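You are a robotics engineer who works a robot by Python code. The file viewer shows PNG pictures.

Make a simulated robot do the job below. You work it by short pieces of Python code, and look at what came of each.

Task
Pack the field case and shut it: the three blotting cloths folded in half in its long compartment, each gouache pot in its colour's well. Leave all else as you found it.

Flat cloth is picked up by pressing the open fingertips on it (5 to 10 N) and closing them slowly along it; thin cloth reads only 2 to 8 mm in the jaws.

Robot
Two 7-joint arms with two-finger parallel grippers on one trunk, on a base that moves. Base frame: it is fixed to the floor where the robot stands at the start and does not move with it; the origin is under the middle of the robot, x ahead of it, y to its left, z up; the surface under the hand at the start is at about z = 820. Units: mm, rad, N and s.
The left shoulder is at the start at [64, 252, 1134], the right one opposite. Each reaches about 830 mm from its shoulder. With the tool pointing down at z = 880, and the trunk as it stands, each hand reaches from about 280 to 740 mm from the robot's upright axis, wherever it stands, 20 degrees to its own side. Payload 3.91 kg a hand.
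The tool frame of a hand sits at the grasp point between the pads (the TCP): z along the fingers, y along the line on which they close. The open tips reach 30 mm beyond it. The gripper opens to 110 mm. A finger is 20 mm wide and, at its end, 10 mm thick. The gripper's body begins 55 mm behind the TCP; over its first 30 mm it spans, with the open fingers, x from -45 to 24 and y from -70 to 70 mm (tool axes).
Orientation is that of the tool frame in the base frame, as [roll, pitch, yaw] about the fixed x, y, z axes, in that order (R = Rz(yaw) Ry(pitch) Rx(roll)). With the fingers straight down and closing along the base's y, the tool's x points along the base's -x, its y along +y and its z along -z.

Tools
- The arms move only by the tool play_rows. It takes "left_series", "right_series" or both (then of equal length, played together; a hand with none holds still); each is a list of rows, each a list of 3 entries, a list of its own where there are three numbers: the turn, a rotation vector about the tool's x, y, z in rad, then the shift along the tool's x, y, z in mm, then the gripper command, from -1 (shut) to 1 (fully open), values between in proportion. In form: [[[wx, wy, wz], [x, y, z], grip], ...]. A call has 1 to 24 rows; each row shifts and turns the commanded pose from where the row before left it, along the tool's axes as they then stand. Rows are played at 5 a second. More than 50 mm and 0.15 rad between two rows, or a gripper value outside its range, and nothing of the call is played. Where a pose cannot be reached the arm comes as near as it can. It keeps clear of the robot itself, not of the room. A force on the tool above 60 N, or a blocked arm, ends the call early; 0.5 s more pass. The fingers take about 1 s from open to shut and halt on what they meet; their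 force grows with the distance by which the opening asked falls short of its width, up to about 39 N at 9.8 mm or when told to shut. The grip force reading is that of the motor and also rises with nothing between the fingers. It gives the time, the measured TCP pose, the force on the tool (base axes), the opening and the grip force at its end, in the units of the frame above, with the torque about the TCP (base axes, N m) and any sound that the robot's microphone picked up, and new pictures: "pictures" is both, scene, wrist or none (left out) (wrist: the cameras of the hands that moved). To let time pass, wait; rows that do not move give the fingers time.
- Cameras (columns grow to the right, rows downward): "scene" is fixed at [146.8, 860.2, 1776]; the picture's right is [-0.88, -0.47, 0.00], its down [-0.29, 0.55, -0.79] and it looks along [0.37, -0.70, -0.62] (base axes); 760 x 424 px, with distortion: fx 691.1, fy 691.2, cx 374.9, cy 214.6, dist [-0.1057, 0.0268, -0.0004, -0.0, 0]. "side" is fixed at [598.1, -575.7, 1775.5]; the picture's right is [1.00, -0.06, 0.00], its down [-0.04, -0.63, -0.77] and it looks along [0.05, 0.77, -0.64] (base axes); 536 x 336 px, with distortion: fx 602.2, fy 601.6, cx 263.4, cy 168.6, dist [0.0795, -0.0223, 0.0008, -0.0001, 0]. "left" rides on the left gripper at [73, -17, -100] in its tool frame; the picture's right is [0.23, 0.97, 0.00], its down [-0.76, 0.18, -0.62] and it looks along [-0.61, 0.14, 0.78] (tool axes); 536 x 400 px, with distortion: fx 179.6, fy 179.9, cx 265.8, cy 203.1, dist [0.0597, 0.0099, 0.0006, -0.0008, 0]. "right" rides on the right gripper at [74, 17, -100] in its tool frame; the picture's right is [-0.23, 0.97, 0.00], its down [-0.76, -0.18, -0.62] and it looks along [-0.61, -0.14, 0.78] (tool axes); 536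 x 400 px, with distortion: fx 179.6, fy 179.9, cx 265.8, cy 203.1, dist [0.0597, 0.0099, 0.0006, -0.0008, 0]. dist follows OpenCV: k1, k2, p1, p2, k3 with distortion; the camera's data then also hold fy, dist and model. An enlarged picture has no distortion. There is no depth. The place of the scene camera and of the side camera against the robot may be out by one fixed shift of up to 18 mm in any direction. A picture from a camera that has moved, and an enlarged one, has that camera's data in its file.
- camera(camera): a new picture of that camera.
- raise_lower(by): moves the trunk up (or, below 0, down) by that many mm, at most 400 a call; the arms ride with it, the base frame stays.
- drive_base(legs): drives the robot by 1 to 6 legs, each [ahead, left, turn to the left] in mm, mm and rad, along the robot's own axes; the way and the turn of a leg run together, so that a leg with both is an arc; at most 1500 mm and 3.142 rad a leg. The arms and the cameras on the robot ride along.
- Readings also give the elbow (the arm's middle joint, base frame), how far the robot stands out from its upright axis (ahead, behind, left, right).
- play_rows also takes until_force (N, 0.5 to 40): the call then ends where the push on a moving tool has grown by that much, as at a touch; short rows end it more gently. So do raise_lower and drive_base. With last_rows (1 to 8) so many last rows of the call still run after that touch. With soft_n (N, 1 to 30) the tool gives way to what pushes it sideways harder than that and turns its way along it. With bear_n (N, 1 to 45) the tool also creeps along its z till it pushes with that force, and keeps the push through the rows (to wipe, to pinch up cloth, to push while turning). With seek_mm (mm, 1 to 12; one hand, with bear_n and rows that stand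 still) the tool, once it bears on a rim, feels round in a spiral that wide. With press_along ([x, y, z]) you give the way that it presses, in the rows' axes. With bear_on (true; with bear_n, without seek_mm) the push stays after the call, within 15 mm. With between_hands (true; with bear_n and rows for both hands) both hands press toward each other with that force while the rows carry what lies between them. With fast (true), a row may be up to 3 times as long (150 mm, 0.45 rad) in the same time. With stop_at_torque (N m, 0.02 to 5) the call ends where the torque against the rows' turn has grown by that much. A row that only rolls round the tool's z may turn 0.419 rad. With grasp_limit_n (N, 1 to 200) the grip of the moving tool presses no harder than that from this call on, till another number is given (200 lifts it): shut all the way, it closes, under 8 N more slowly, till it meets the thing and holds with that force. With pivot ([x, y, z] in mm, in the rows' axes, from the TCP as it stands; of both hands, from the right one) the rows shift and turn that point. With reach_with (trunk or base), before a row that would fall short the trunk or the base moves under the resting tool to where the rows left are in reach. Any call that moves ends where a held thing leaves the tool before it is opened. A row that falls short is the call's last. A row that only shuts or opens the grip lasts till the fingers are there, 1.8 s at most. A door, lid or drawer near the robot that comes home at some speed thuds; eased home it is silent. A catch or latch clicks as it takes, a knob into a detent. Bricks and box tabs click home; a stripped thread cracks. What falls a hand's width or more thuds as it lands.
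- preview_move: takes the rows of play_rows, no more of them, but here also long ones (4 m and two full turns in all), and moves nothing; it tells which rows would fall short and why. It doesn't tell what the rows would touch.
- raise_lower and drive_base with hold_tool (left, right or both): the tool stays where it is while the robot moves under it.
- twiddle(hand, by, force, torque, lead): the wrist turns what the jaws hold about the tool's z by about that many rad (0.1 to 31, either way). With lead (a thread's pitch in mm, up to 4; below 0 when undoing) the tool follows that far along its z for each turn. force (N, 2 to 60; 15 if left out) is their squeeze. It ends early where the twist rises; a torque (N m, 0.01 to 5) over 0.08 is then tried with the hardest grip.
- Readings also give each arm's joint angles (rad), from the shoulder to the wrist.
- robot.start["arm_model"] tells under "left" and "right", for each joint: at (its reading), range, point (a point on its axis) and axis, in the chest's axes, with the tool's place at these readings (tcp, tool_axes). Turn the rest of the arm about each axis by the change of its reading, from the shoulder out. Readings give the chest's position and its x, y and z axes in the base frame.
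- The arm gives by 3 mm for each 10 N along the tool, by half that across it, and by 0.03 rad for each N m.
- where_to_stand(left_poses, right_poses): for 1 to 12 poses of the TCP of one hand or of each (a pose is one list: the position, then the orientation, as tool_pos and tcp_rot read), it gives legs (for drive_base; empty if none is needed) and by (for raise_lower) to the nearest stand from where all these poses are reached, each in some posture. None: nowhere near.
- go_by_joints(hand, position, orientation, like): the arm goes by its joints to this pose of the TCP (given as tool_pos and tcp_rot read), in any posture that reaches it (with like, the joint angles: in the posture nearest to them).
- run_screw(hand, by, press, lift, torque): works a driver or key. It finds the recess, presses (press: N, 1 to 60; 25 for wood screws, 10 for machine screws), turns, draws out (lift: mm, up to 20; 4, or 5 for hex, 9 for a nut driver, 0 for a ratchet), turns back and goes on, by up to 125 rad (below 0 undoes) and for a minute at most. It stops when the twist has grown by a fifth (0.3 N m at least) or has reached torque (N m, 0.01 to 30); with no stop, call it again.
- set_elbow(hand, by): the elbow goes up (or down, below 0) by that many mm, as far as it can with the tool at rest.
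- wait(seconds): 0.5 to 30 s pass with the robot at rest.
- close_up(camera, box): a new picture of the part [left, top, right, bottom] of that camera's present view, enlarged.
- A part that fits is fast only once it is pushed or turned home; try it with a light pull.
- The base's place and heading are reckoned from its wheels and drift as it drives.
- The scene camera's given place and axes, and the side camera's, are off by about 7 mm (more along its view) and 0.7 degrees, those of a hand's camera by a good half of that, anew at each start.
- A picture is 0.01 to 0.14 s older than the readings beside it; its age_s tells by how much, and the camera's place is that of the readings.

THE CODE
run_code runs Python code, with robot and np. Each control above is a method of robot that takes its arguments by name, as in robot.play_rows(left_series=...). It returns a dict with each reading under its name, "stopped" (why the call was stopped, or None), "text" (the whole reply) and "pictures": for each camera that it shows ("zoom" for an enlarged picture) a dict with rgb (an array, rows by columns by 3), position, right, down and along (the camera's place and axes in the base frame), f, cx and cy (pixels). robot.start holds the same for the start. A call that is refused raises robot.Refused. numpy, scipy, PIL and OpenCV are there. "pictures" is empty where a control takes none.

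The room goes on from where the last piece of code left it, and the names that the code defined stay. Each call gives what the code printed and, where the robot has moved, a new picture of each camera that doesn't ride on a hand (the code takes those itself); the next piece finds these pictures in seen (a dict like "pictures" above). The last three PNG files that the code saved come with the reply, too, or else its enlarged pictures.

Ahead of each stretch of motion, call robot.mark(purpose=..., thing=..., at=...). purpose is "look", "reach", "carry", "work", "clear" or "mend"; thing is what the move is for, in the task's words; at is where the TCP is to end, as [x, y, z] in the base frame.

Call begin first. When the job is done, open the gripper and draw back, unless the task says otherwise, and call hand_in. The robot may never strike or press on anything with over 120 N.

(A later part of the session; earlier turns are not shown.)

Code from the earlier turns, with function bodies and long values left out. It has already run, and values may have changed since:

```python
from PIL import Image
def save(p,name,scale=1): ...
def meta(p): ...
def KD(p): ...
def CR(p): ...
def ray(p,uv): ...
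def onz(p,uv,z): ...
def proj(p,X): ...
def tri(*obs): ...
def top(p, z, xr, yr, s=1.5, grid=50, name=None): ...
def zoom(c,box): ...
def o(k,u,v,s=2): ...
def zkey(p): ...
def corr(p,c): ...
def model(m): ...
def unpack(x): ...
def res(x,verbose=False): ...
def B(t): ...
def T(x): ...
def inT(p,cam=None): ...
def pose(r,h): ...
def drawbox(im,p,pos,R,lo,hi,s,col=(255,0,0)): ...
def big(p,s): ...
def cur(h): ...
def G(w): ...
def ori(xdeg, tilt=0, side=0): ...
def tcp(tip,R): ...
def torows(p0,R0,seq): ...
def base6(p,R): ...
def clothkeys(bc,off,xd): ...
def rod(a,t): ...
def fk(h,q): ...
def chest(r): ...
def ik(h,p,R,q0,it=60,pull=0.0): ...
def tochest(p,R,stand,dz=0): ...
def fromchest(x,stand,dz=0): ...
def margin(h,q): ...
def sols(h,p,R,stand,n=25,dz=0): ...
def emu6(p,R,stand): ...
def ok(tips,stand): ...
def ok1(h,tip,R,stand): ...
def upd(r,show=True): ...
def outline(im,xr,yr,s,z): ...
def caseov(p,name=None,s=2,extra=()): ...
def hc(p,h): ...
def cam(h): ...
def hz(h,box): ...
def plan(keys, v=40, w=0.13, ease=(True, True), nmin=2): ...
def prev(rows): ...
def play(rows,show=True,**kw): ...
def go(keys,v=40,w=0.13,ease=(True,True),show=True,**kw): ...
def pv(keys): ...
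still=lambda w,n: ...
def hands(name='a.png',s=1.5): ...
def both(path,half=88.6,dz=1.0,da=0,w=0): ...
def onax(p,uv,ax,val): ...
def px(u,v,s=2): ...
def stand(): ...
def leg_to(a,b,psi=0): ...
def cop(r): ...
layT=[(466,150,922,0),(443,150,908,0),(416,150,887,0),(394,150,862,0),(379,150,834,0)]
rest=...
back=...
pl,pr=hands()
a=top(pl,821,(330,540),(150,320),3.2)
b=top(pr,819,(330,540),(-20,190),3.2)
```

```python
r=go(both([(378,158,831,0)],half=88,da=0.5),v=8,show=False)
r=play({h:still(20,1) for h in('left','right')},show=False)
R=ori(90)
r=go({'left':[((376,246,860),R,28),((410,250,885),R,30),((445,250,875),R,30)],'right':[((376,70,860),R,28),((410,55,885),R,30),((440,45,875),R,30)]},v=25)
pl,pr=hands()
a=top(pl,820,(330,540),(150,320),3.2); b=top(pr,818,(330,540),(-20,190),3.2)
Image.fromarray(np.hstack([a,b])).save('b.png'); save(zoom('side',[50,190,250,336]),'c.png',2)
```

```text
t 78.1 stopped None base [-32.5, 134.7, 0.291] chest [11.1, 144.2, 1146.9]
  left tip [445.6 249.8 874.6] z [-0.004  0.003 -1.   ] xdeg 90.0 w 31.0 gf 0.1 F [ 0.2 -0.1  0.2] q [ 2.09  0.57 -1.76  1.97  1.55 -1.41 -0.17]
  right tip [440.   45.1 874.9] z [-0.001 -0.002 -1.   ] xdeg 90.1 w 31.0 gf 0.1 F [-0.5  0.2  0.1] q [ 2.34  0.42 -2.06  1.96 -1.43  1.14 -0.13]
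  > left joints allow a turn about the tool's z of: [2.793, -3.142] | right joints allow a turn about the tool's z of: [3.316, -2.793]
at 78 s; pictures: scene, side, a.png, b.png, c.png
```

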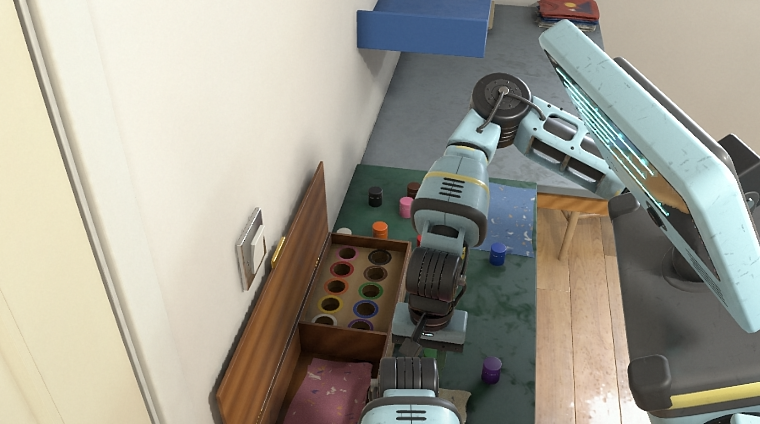

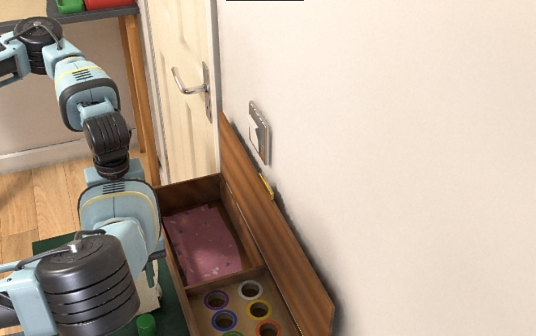

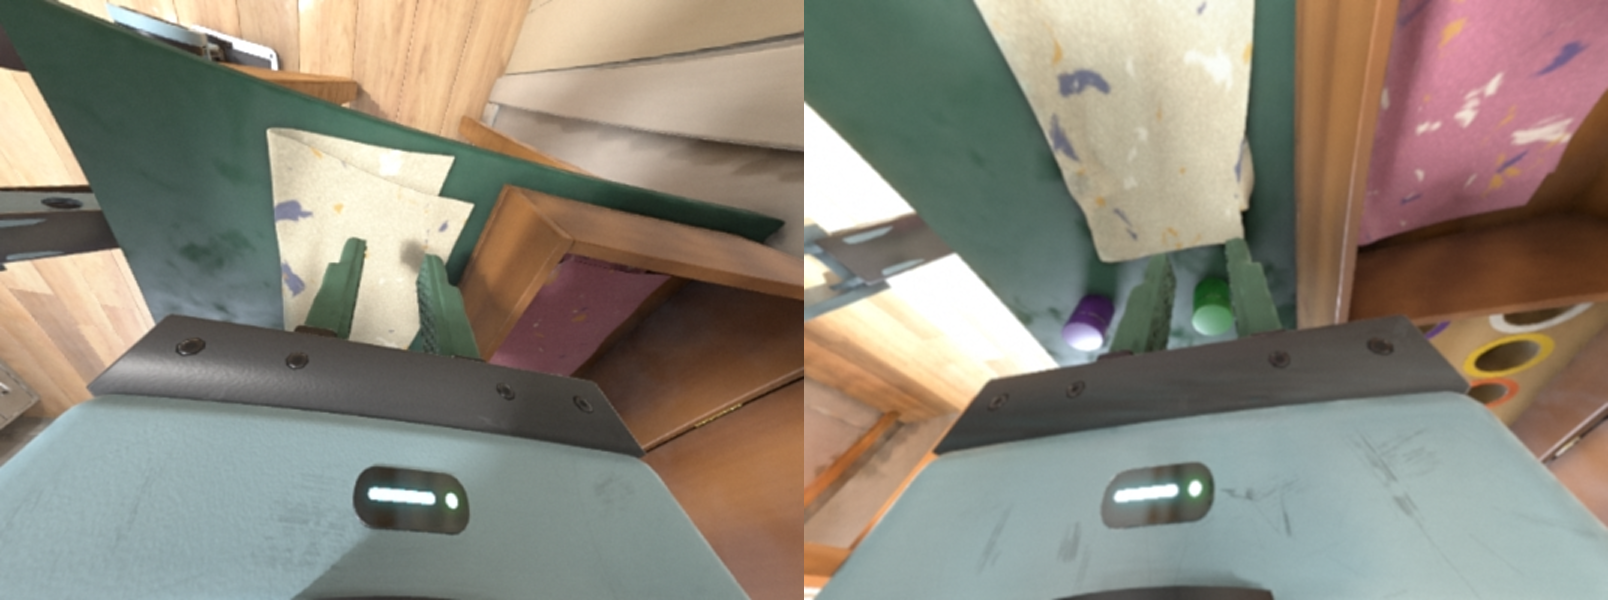

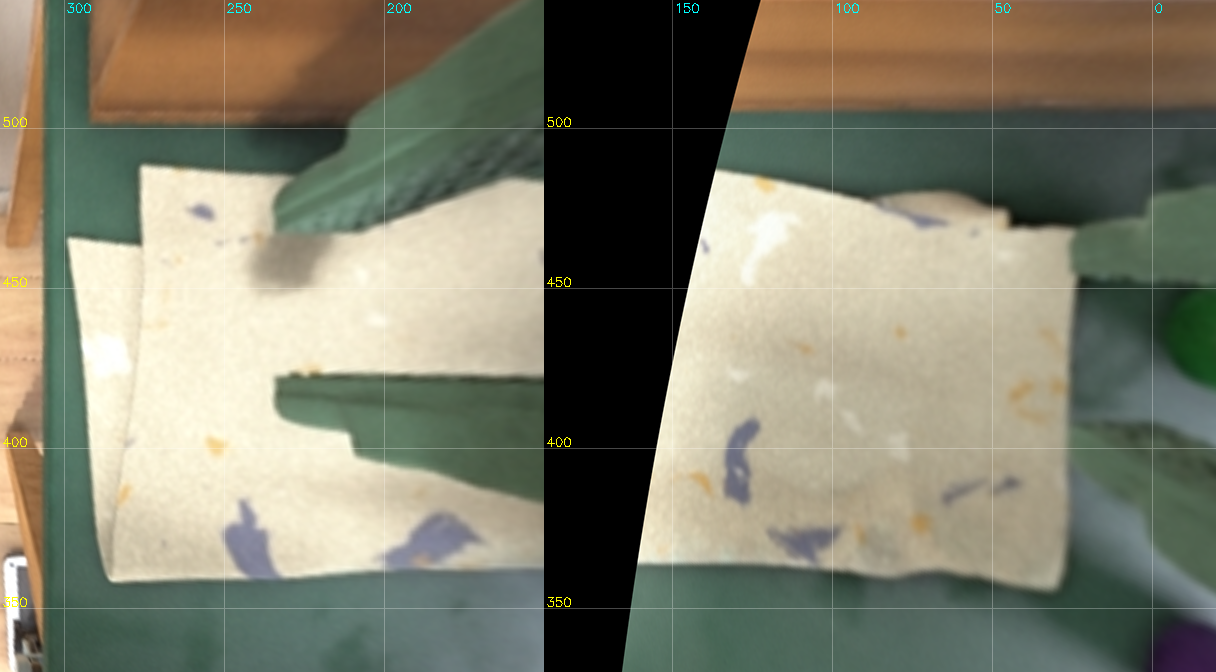

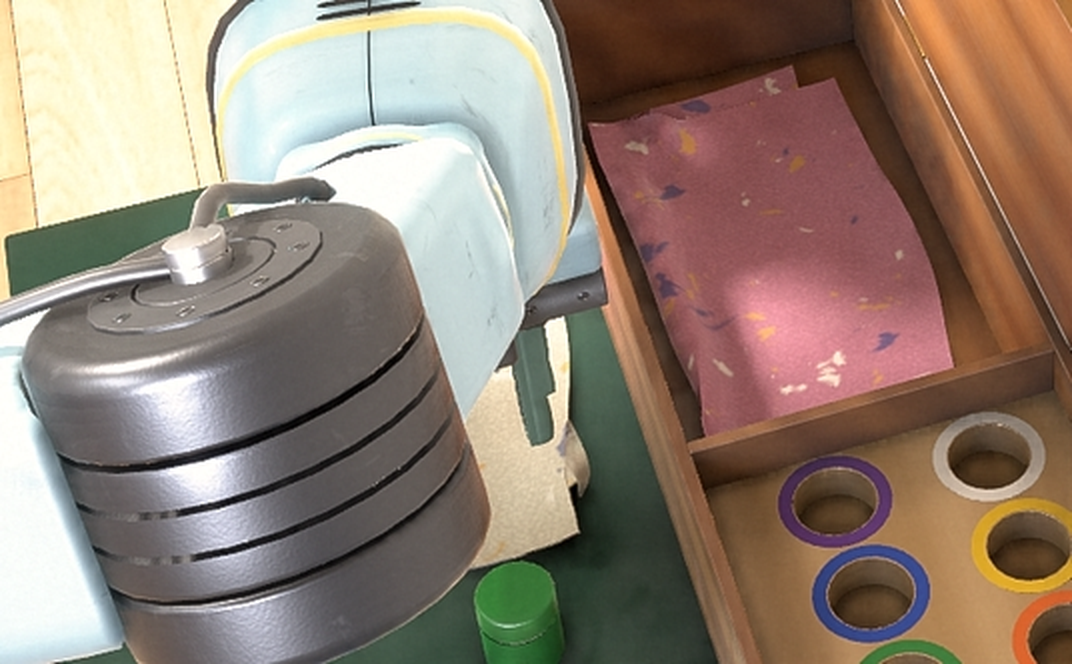

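```python
robot.mark(purpose='mend',thing='cream blotting cloth',at=B((484,245,850)).tolist())
r=go({'left':[((462,247,868),ori(30),40),((478,244,842),ori(0),40)],'right':[((444,32,865),ori(90,-0.4),33),((446,27,840),ori(90,-0.4),33)]},v=25)
pl,pr=hands()
a=top(pl,818,(400,540),(180,320),4,10*5); b=top(pr,817,(400,540),(-20,120),4)
Image.fromarray(np.hstack([a,b])).save('b.png')
```

```text
t 81.2 stopped None base [-32.5, 134.7, 0.291] chest [11.4, 144.4, 1146.3]
  left tip [477.5 244.  841.4] z [-0.005 -0.004 -1.   ] xdeg -0.1 w 40.1 gf 0.1 F [-0.1 -0.1  0. ] q [ 2.03  0.52 -1.79  1.82  1.52 -1.35 -1.83]
  right tip [446.   27.6 840.3] z [-0.007 -0.004 -1.   ] xdeg 90.0 w 34.0 gf 0.2 F [-0.   0.2  0.2] q [ 2.3   0.44 -2.12  1.94 -1.49  1.09 -0.16]
  > left joints allow a turn about the tool's z of: [1.047, -4.887] | right joints allow a turn about the tool's z of: [3.316, -2.793]
at 81 s; pictures: scene, side, a.png, b.png
```

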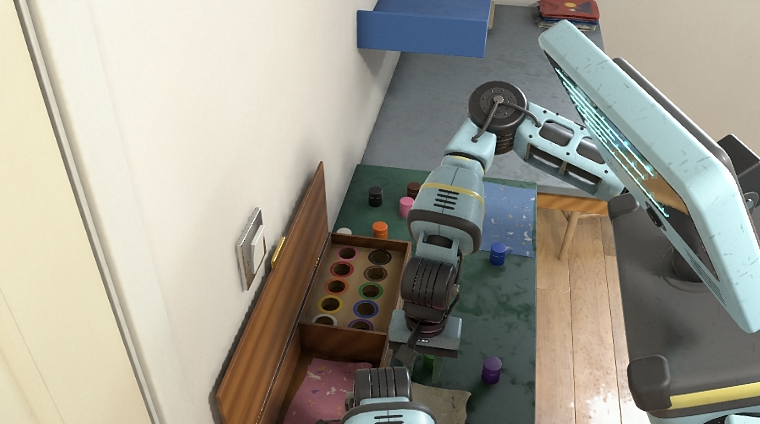

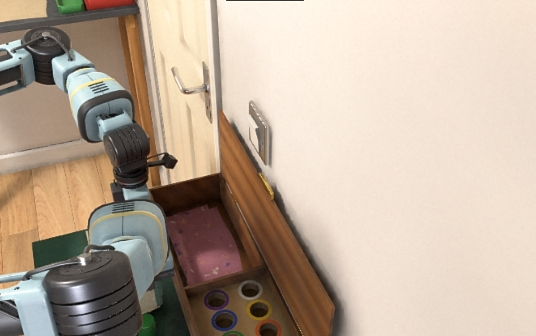

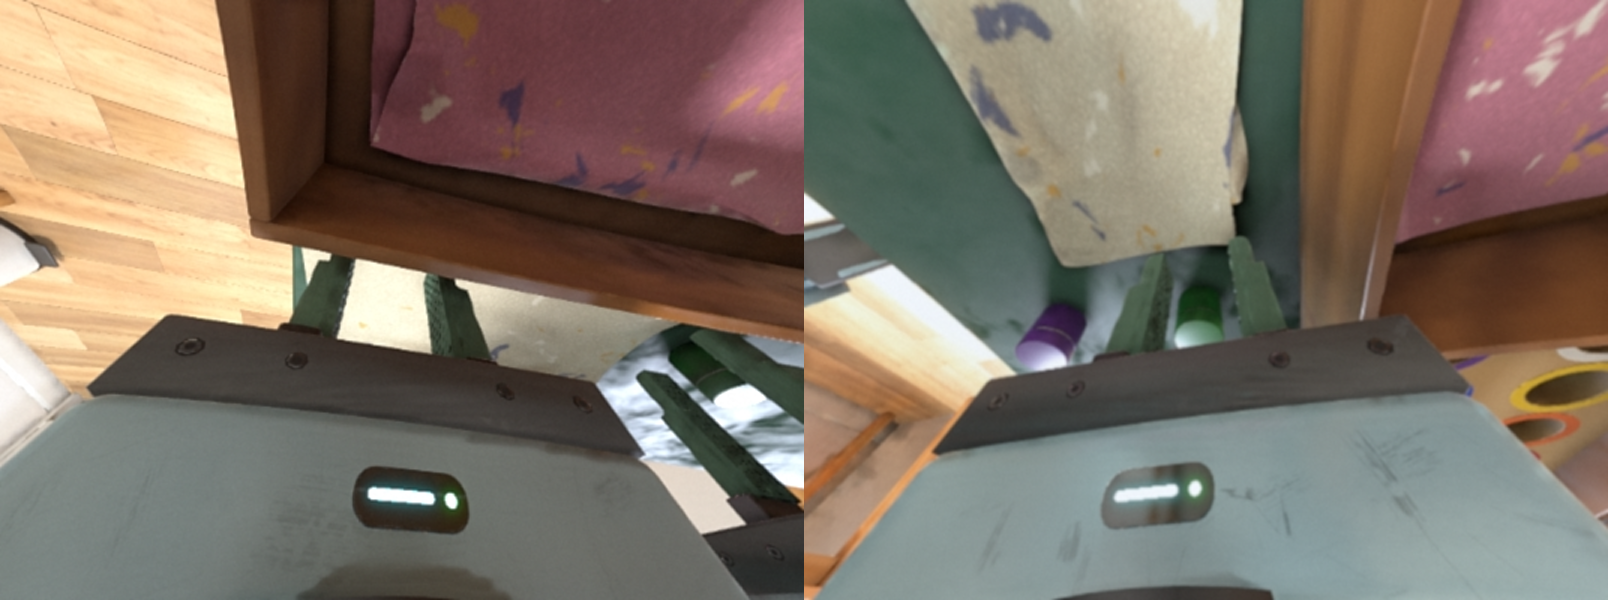

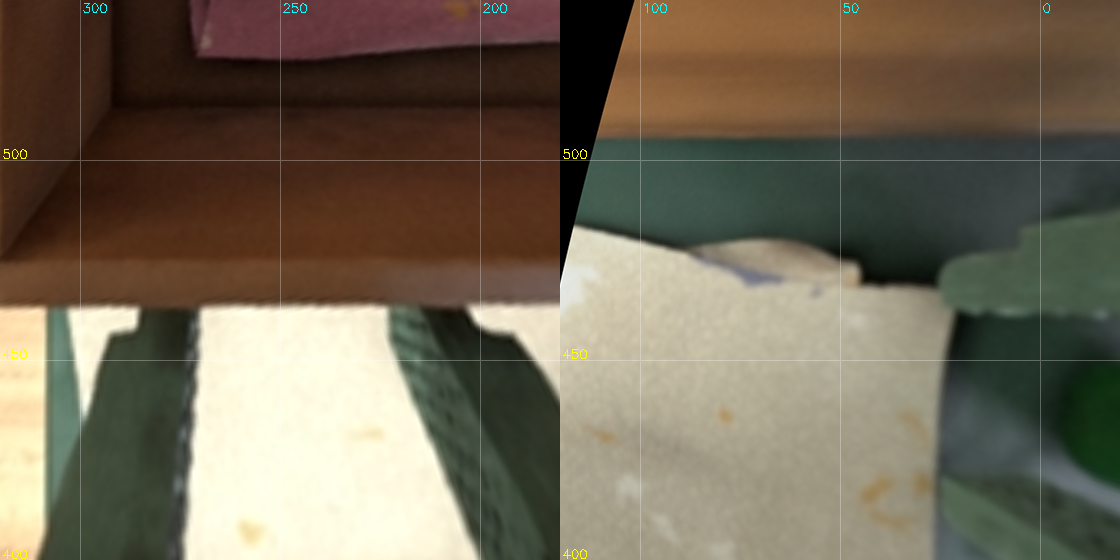

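```python
r=go({'left':[((486,245,823.5),ori(0),40)],'right':[((446,26.5,821.5),ori(90,-0.4),34)]},v=12,show=False)
r=play({'left':still(40,5),'right':still(34,5)},bear_n=7); cop(r)
if r['left_ft_force'][2]>4 and r['right_ft_force'][2]>4:
    f=lambda ws:[[[0,0,0],[0,0,0.05],G(w)] for w in ws]
    r=play({'left':f((35,30,25,20,15,0,0)),'right':f((30,26,22,18,14,0,0))},bear_n=7)
pl,pr=hands()
```

```text
t 83.2 stopped None base [-32.5, 134.7, 0.291] chest [10.2, 143.9, 1147.8]
  left tip [486.4 245.4 820.4] z [ 0.005  0.002 -1.   ] xdeg -0.1 w 40.1 gf 0.2 F [-0.  1.  8.] q [ 2.    0.5  -1.83  1.78  1.48 -1.31 -1.85]
  right tip [446.1  26.  817.6] z [-0.009  0.005 -1.   ] xdeg 90.1 w 34.0 gf 0.0 F [-0.2 -1.2  7.7] q [ 2.24  0.44 -2.14  1.92 -1.54  1.05 -0.16]
  > left joints allow a turn about the tool's z of: [1.047, -4.887] | right joints allow a turn about the tool's z of: [3.142, -2.793]
left F [-0.  1.  8.] M [114. 102.   0.] cop a -12.7 cop b 10.3
right F [-0.2 -1.2  7.7] M [-42.  34.  10.] cop a -3.8 cop b -0.8
t 90.6 stopped None base [-32.5, 134.7, 0.291] chest [10.2, 143.5, 1147.8]
  left tip [486.3 242.  820.4] z [ 0.002 -0.01  -1.   ] xdeg -0.2 w 6.7 gf 4.5 F [-1.  -4.9  8.6] q [ 2.    0.5  -1.82  1.77  1.48 -1.31 -1.86]
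  right tip [445.9  27.5 817.7] z [-0.002  0.006 -1.   ] xdeg 90.1 w 1.7 gf 38.5 F [-0.1  2.   5.5] q [ 2.24  0.44 -2.14  1.92 -1.54  1.06 -0.15]
  > left joints allow a turn about the tool's z of: [1.047, -4.887] | right joints allow a turn about the tool's z of: [3.142, -2.793]
at 91 s; pictures: scene, side, a.png
```

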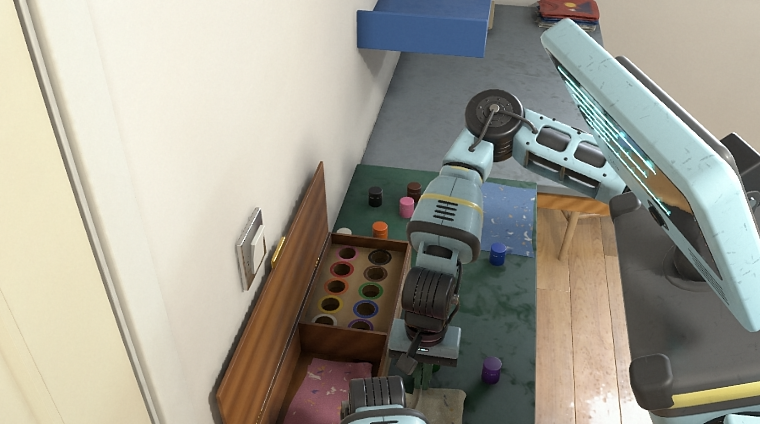

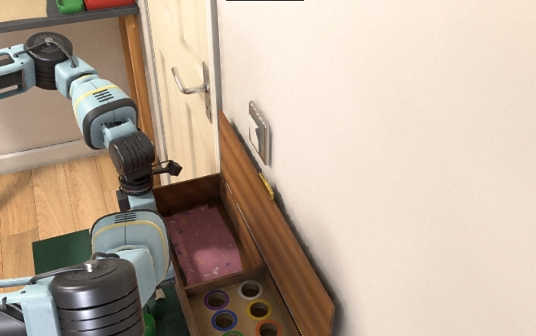

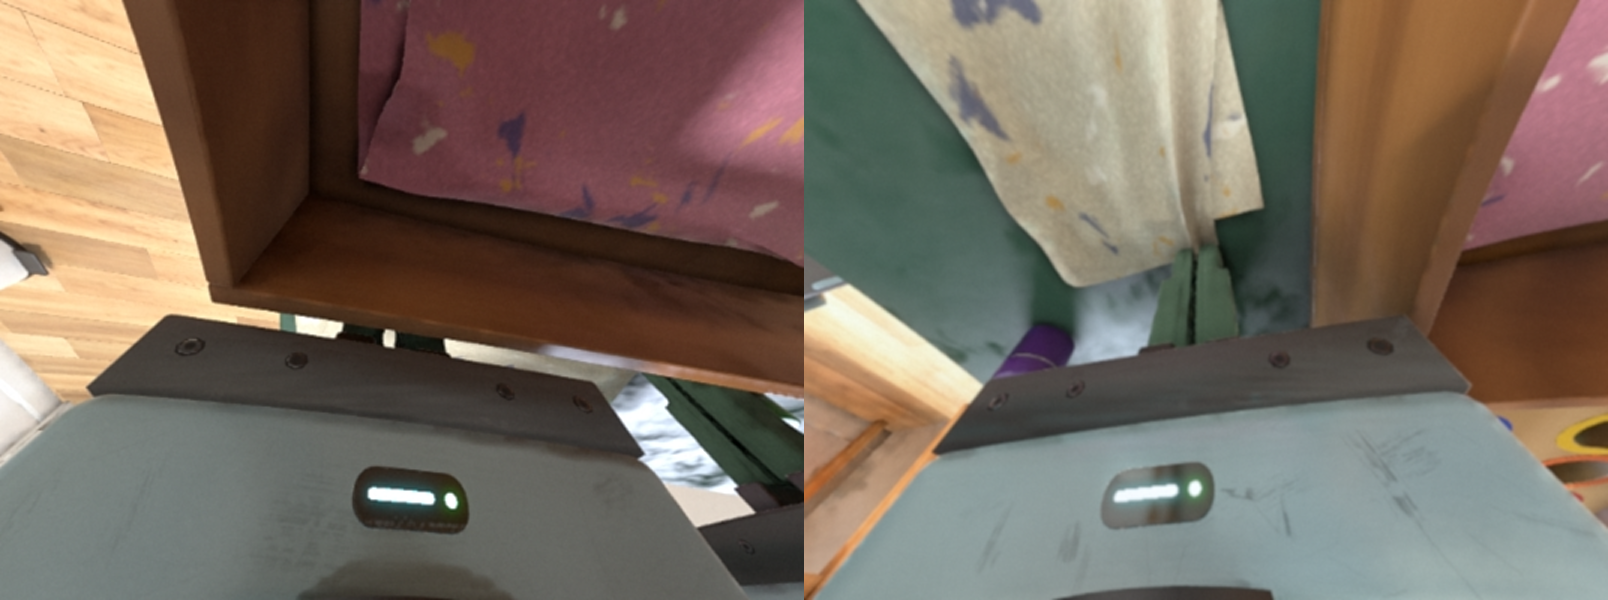

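```python
rw=[[[0,0,0],[0,0,-0.6],-1]]*3
r=play({'left':rw,'right':rw})
if r['left_gripper_force']>30 and r['left_width']>0.8:
    r=go({'left':[((478,240,845),ori(0),0),((440,240,890),ori(0),0)],'right':[((443,30,838),ori(90),0),((415,32,872),ori(90),0)]},v=14)
pl,pr=hands(); save(zoom('scene',[340,330,520,424]),'b.png',1.5)
```

```text
t 91.3 stopped None base [-32.5, 134.7, 0.291] chest [10.6, 143.7, 1147.7]
  left tip [486.3 242.1 820.7] z [-0.    -0.009 -1.   ] xdeg -0.2 w 6.5 gf 4.3 F [-0.2 -5.5  3.4] q [ 2.    0.5  -1.82  1.77  1.48 -1.31 -1.86]
  right tip [446.   27.4 817.8] z [-0.004  0.006 -1.   ] xdeg 90.1 w 1.7 gf 39.2 F [-0.6  2.2  4.5] q [ 2.24  0.44 -2.14  1.92 -1.54  1.06 -0.15]
  > left joints allow a turn about the tool's z of: [1.047, -4.887] | right joints allow a turn about the tool's z of: [3.142, -2.793]
at 91 s; pictures: scene, side, a.png, b.png
```

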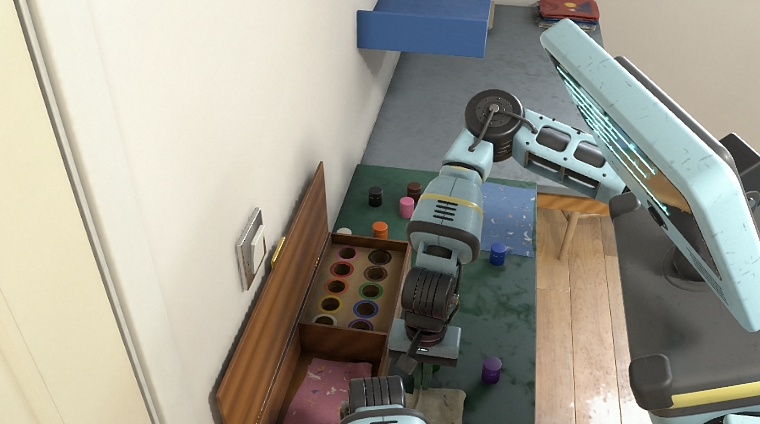

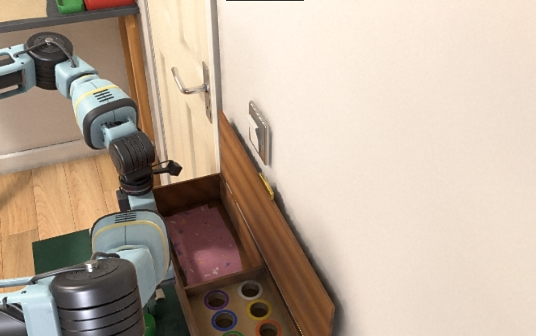

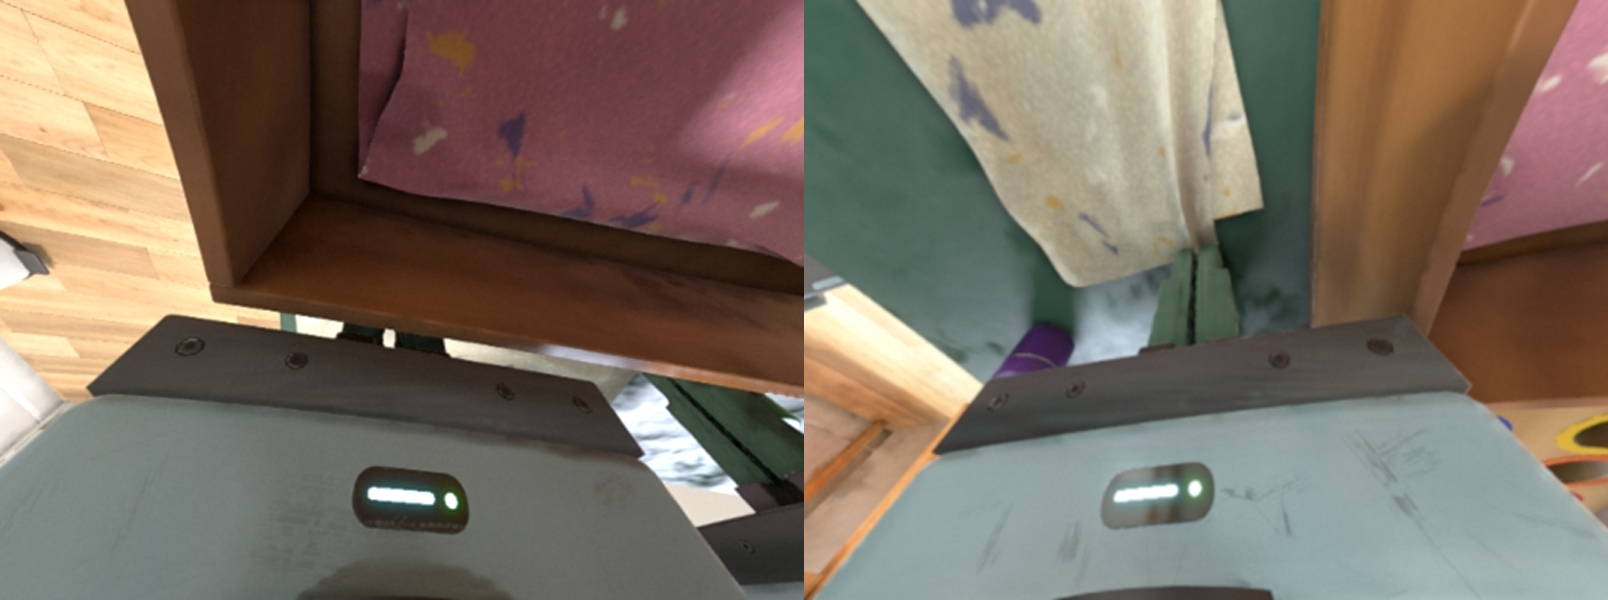

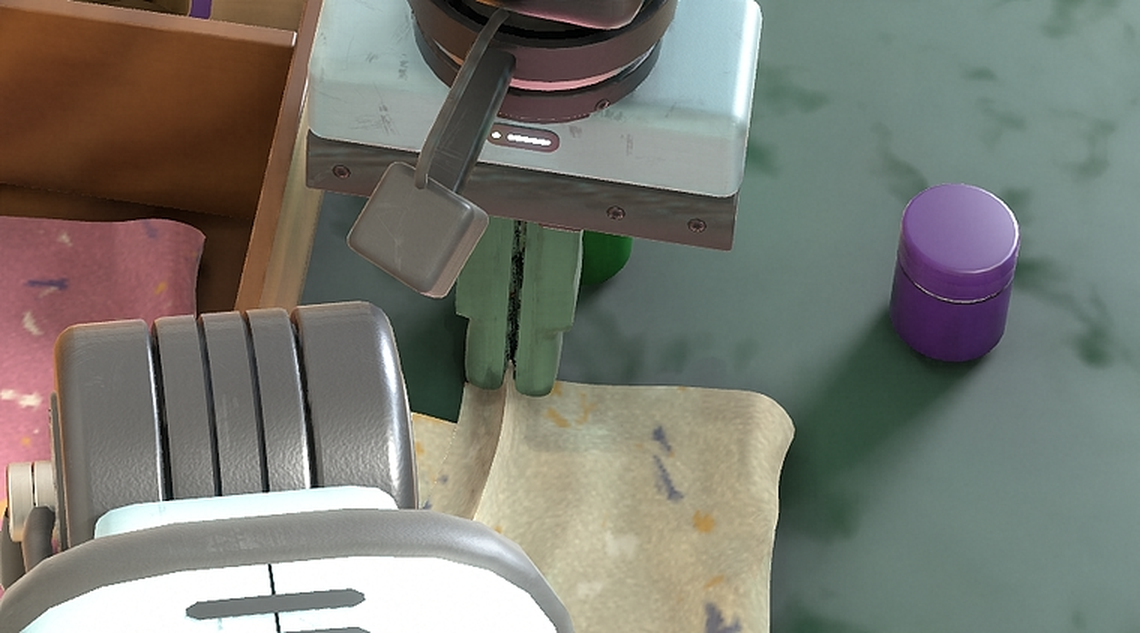

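```python
# left tool y = -b
r=play({'left':[[[0,0,0],[0,2.5,0],-1],[[0,0,0],[0,2.5,0],-1],[[0,0,0],[0,0,0],-1]],'right':[[[0,0,0],[0,0,0],-1]]*3})
```

```text
t 92.0 stopped None base [-32.5, 134.7, 0.293] chest [10.5, 144.0, 1147.8]
  left tip [486.3 239.6 820.9] z [-0.    -0.004 -1.   ] xdeg -0.1 w 2.1 gf 36.6 F [-0.3 -1.6  4.6] q [ 2.    0.49 -1.82  1.77  1.48 -1.32 -1.85]
  right tip [446.   27.6 817.8] z [-0.004  0.006 -1.   ] xdeg 90.1 w 1.7 gf 38.8 F [-0.4  1.8  4.1] q [ 2.24  0.44 -2.14  1.92 -1.54  1.06 -0.15]
  > left joints allow a turn about the tool's z of: [1.047, -4.887] | right joints allow a turn about the tool's z of: [3.142, -2.793]
at 92 s; pictures: scene, side
```

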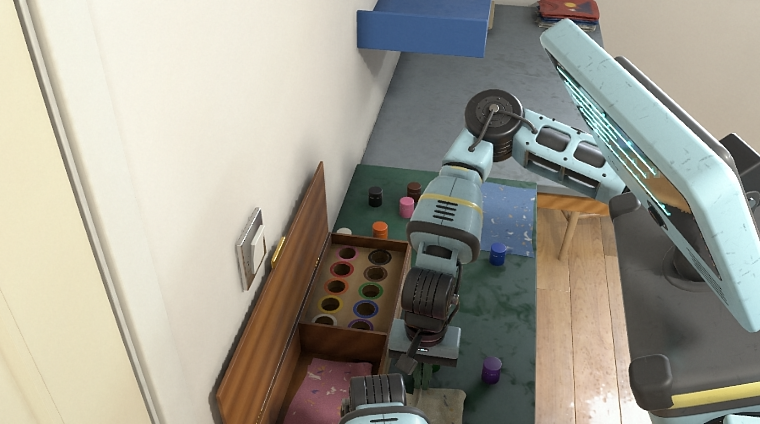

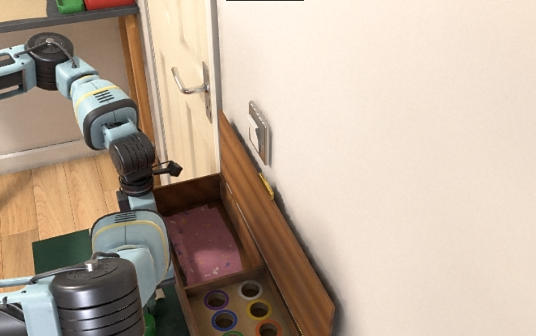

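```python
k1={'left':[((477,238,850),ori(0),0),((435,238,898),ori(0),0),((365,238,922),ori(0,-3),0)],'right':[((441,29,836),ori(90),0),((408,29,868),ori(90),0),((360,28,884),ori(90),0)]}
k2={'left':[((300,238,898),ori(0,-10),0),((258,238,858),ori(0,-15),0),((243,238,832),ori(0,-15),0)],'right':[((318,28,868),ori(90),0),((290,28,845),ori(90),0),((279,28,828),ori(90),0)]}
print(pv({h:k1[h]+k2[h] for h in k1}))
r=go(k1,v=20)
pl,pr=hands(); save(zoom('scene',[340,300,560,424]),'b.png',1.5); save(zoom('side',[10,190,210,336]),'c.png',2)
```

```text
every row is in reach
t 94.2 stopped None base [-32.5, 134.7, 0.291] chest [11.0, 144.4, 1146.7]
  left tip [364.  237.4 919.7] z [-0.044  0.003 -0.999] xdeg 0.5 w 2.1 gf 36.4 F [ 0.3 -3.1 -0.3] q [ 2.16  0.57 -1.7   2.22  1.67 -1.46 -1.5 ]
  right tip [359.6  27.6 883. ] z [-0.004  0.004 -1.   ] xdeg 90.0 w 1.7 gf 38.9 F [-0.1  3.8  0.7] q [ 2.4   0.5  -2.07  2.27 -1.51  1.12  0.1 ]
  > left joints allow a turn about the tool's z of: [1.396, -4.538] | right joints allow a turn about the tool's z of: [3.142, -2.967]
at 94 s; pictures: scene, side, a.png, b.png, c.png
```

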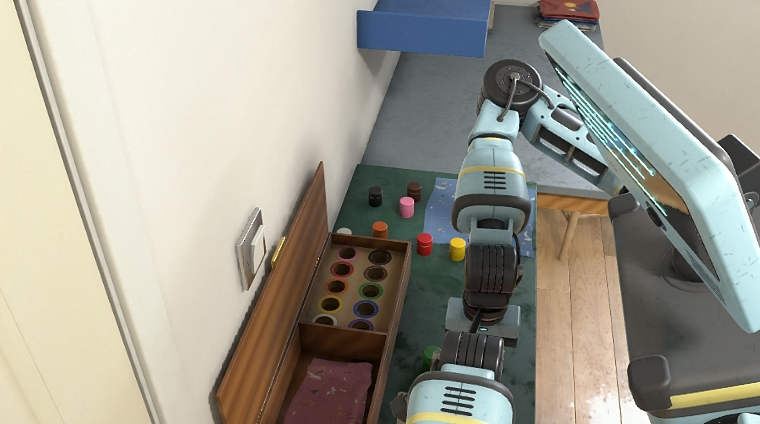

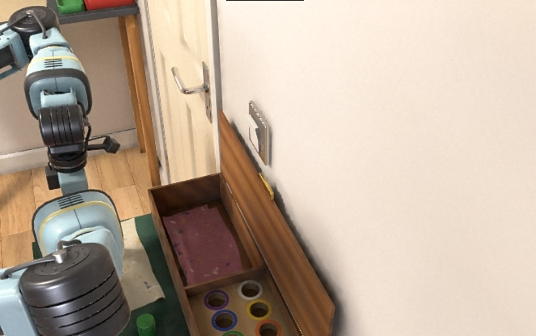

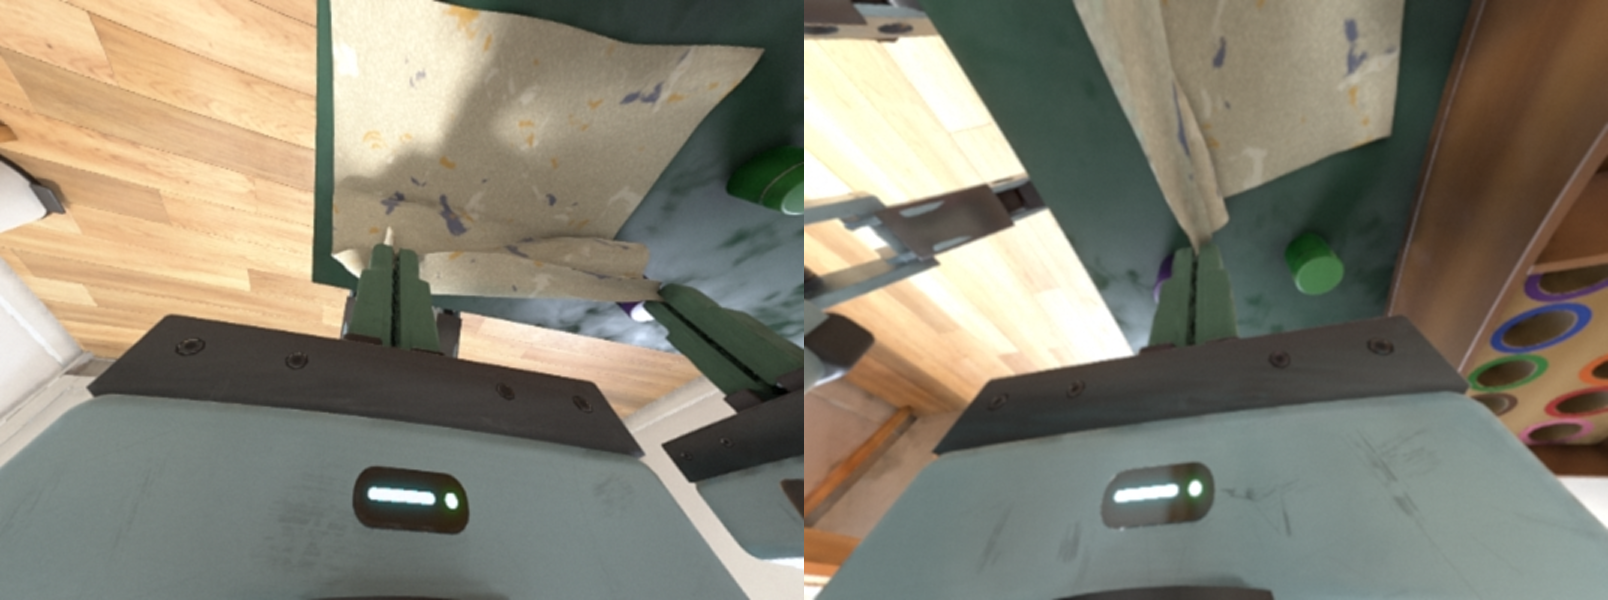

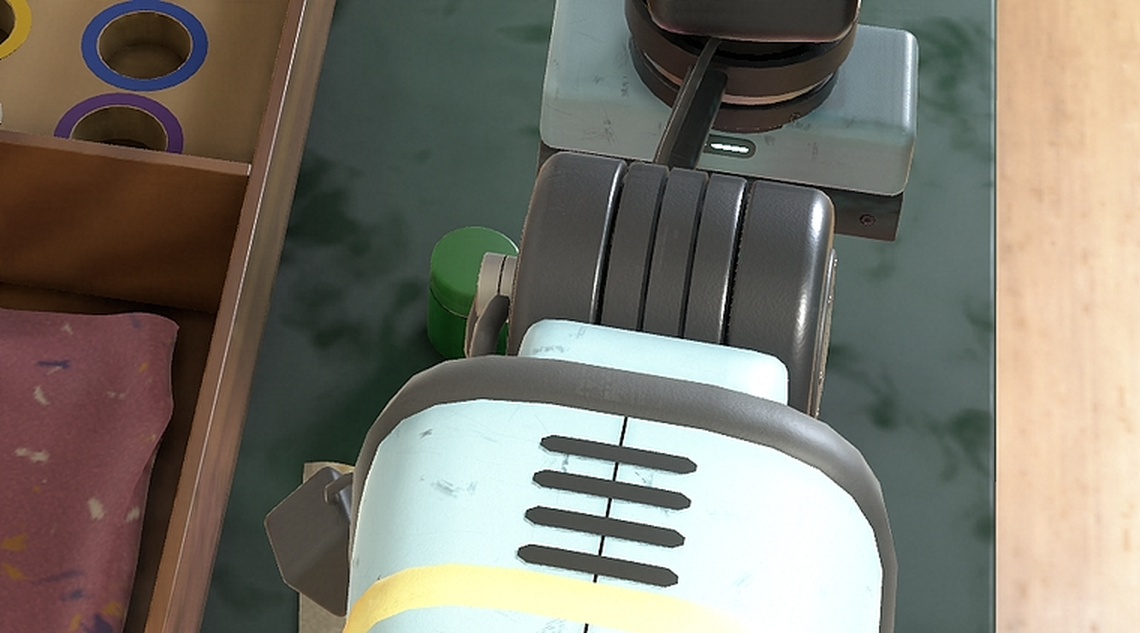

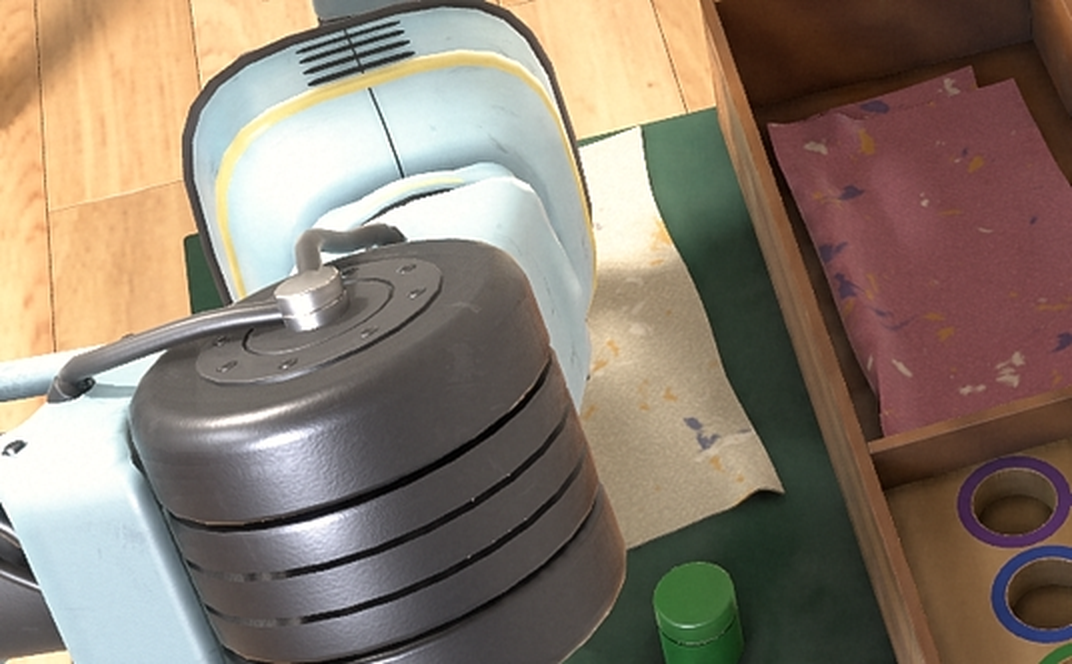

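```python
k2={'left':[((300,234,897),ori(0,-10),0),((258,233,858),ori(0,-15),0),((243,233,832),ori(0,-15),0)],'right':[((318,28,868),ori(90),0),((290,27,845),ori(90),0),((279,26,828),ori(90),0)]}
r=go(k2,v=20)
r=play({'left':still(36,1),'right':still(24,1)},show=False)
r=go({'left':[((246,233,862),ori(0,-15),46),((310,240,895),ori(50,-6),46),((358,246,885),ori(95),46)],'right':[((274,30,858),ori(90),36),((315,52,895),ori(92),46),((350,70,885),ori(95),46)]},v=30)
pl,pr=hands()
a=top(pl,817,(210,540),(140,320),2.4); b=top(pr,816,(210,540),(-20,200),2.4)
Image.fromarray(np.hstack([a,b])).save('b.png')
```

```text
t 96.6 stopped None base [-32.5, 134.7, 0.291] chest [11.0, 144.3, 1146.8]
  left tip [243.2 233.2 832.4] z [-0.259 -0.002 -0.966] xdeg -0.3 w 2.1 gf 36.3 F [ 1.  -3.7  0.3] q [ 1.95  0.52 -1.85  2.39  1.54 -1.32 -1.3 ]
  right tip [278.6  26.2 828.3] z [ 0.001  0.    -1.   ] xdeg 90.1 w 1.7 gf 39.2 F [-1.4  3.6  2.4] q [ 2.29  0.4  -2.17  2.47 -1.83  1.08  0.5 ]
  > left joints allow a turn about the tool's z of: [1.571, -4.189] | right joints allow a turn about the tool's z of: [2.618, -3.665]
t 101.5 stopped None base [-32.5, 134.7, 0.291] chest [11.8, 144.2, 1144.4]
  left tip [359.  246.4 884.4] z [-0.001 -0.006 -1.   ] xdeg 94.9 w 46.2 gf 0.0 F [ 0.  -0.2  0.1] q [ 2.15  0.6  -1.8   2.28  1.54 -1.38  0.19]
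  right tip [349.5  69.6 885.3] z [-0.002 -0.    -1.   ] xdeg 95.1 w 46.5 gf 0.0 F [-0.   0.3 -0.1] q [ 2.38  0.37 -2.    2.23 -1.48  1.14  0.11]
  > left joints allow a turn about the tool's z of: [3.142, -2.793] | right joints allow a turn about the tool's z of: [3.316, -2.967]
at 102 s; pictures: scene, side, a.png, b.png
```

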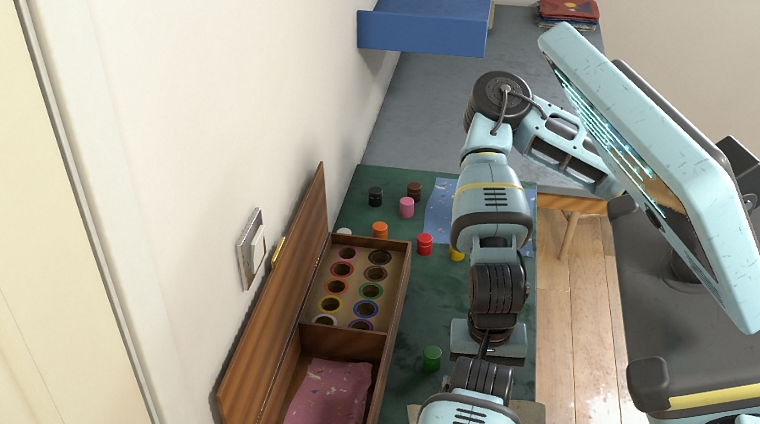

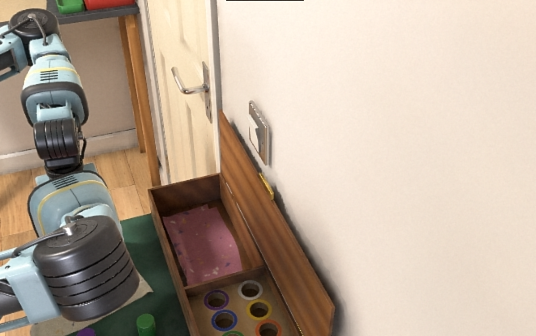

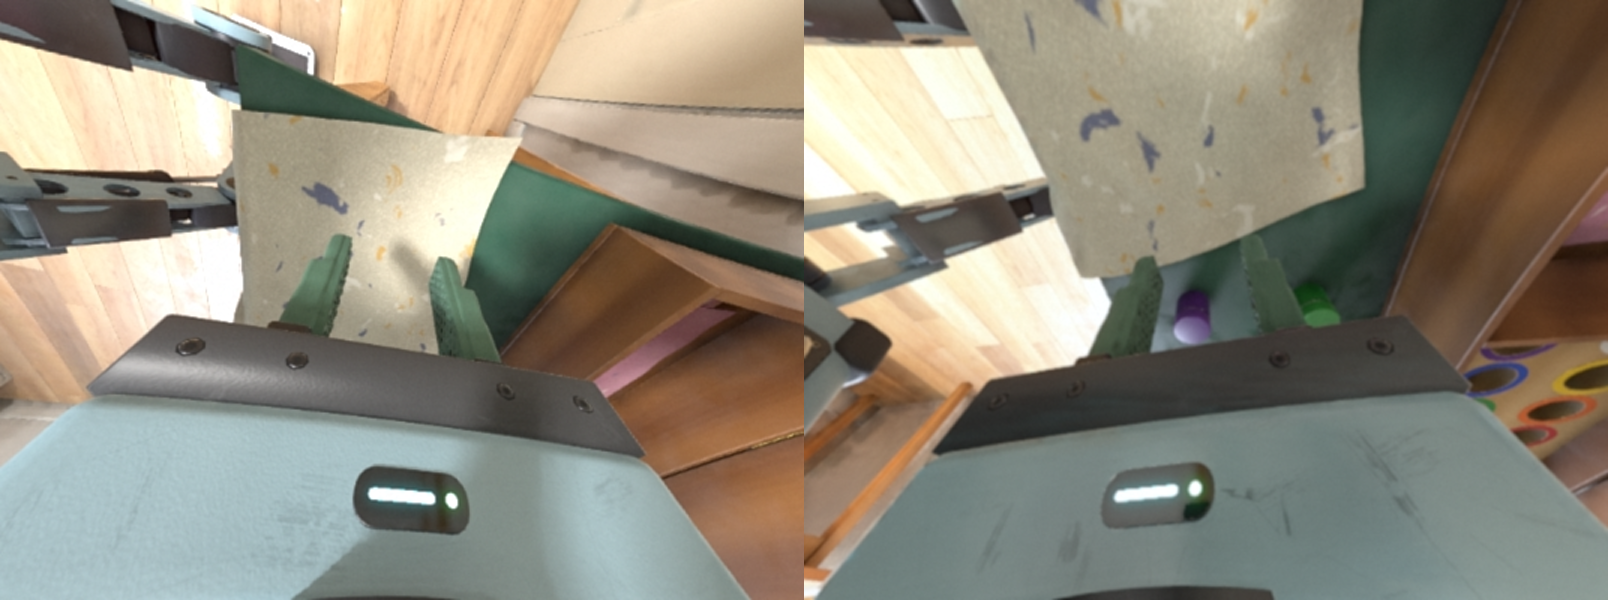

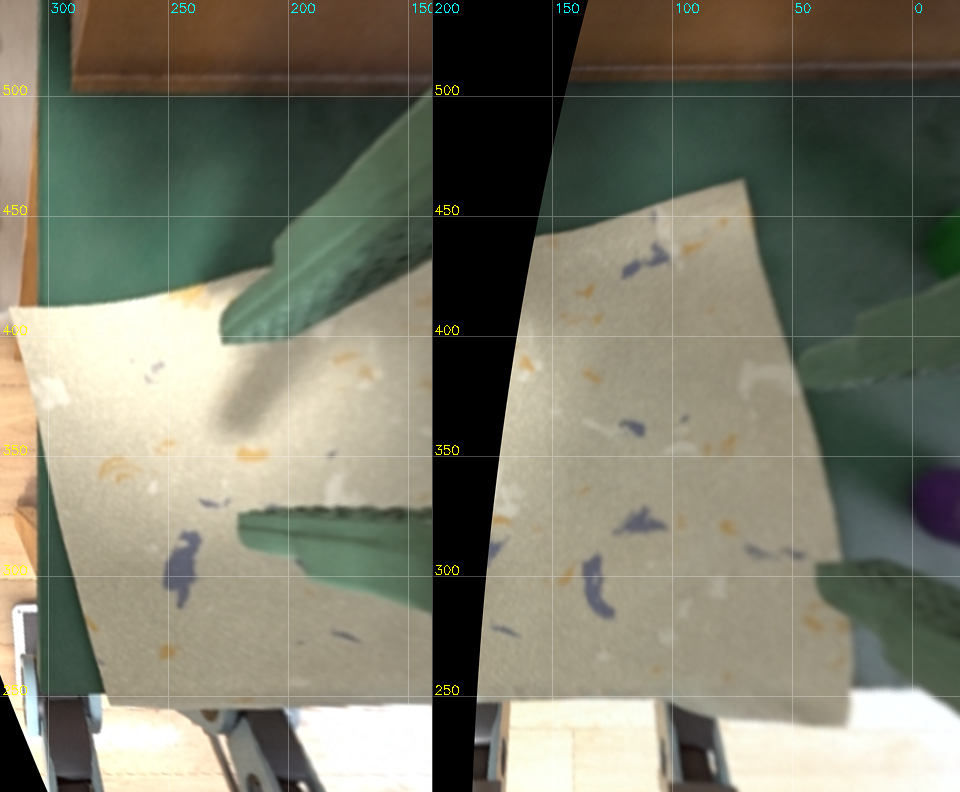

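```python
robot.mark(purpose='mend',thing='cream blotting cloth',at=B((297,254,850)).tolist())
RL=ori(101.6); RR=ori(101.6,-0.4)
r=go({'left':[((297,254,834),RL,46)],'right':[((343,77,832),RR,46)]},v=22)
pl0=cam('left');pr0=cam('right')
a=top(pl0,814,(230,440),(190,320),4); b=top(pr0,815,(260,470),(10,140),4)
Image.fromarray(np.hstack([a,b])).save('b.png')
```

```text
t 103.0 stopped None base [-32.5, 134.7, 0.291] chest [11.4, 144.3, 1145.4]
  left tip [296.4 254.1 834.6] z [ 0.001  0.004 -1.   ] xdeg 101.4 w 46.2 gf 0.0 F [ 0.2 -0.2  0.1] q [ 2.04  0.58 -1.91  2.45  1.31 -1.36  0.52]
  right tip [343.4  77.4 832.2] z [-0.005 -0.001 -1.   ] xdeg 101.8 w 46.5 gf 0.1 F [-0.2  0.3  0.2] q [ 2.28  0.3  -2.09  2.19 -1.63  1.07  0.08]
  > left joints allow a turn about the tool's z of: [3.665, -2.618] | right joints allow a turn about the tool's z of: [2.967, -2.967]
at 103 s; pictures: scene, side, b.png
```

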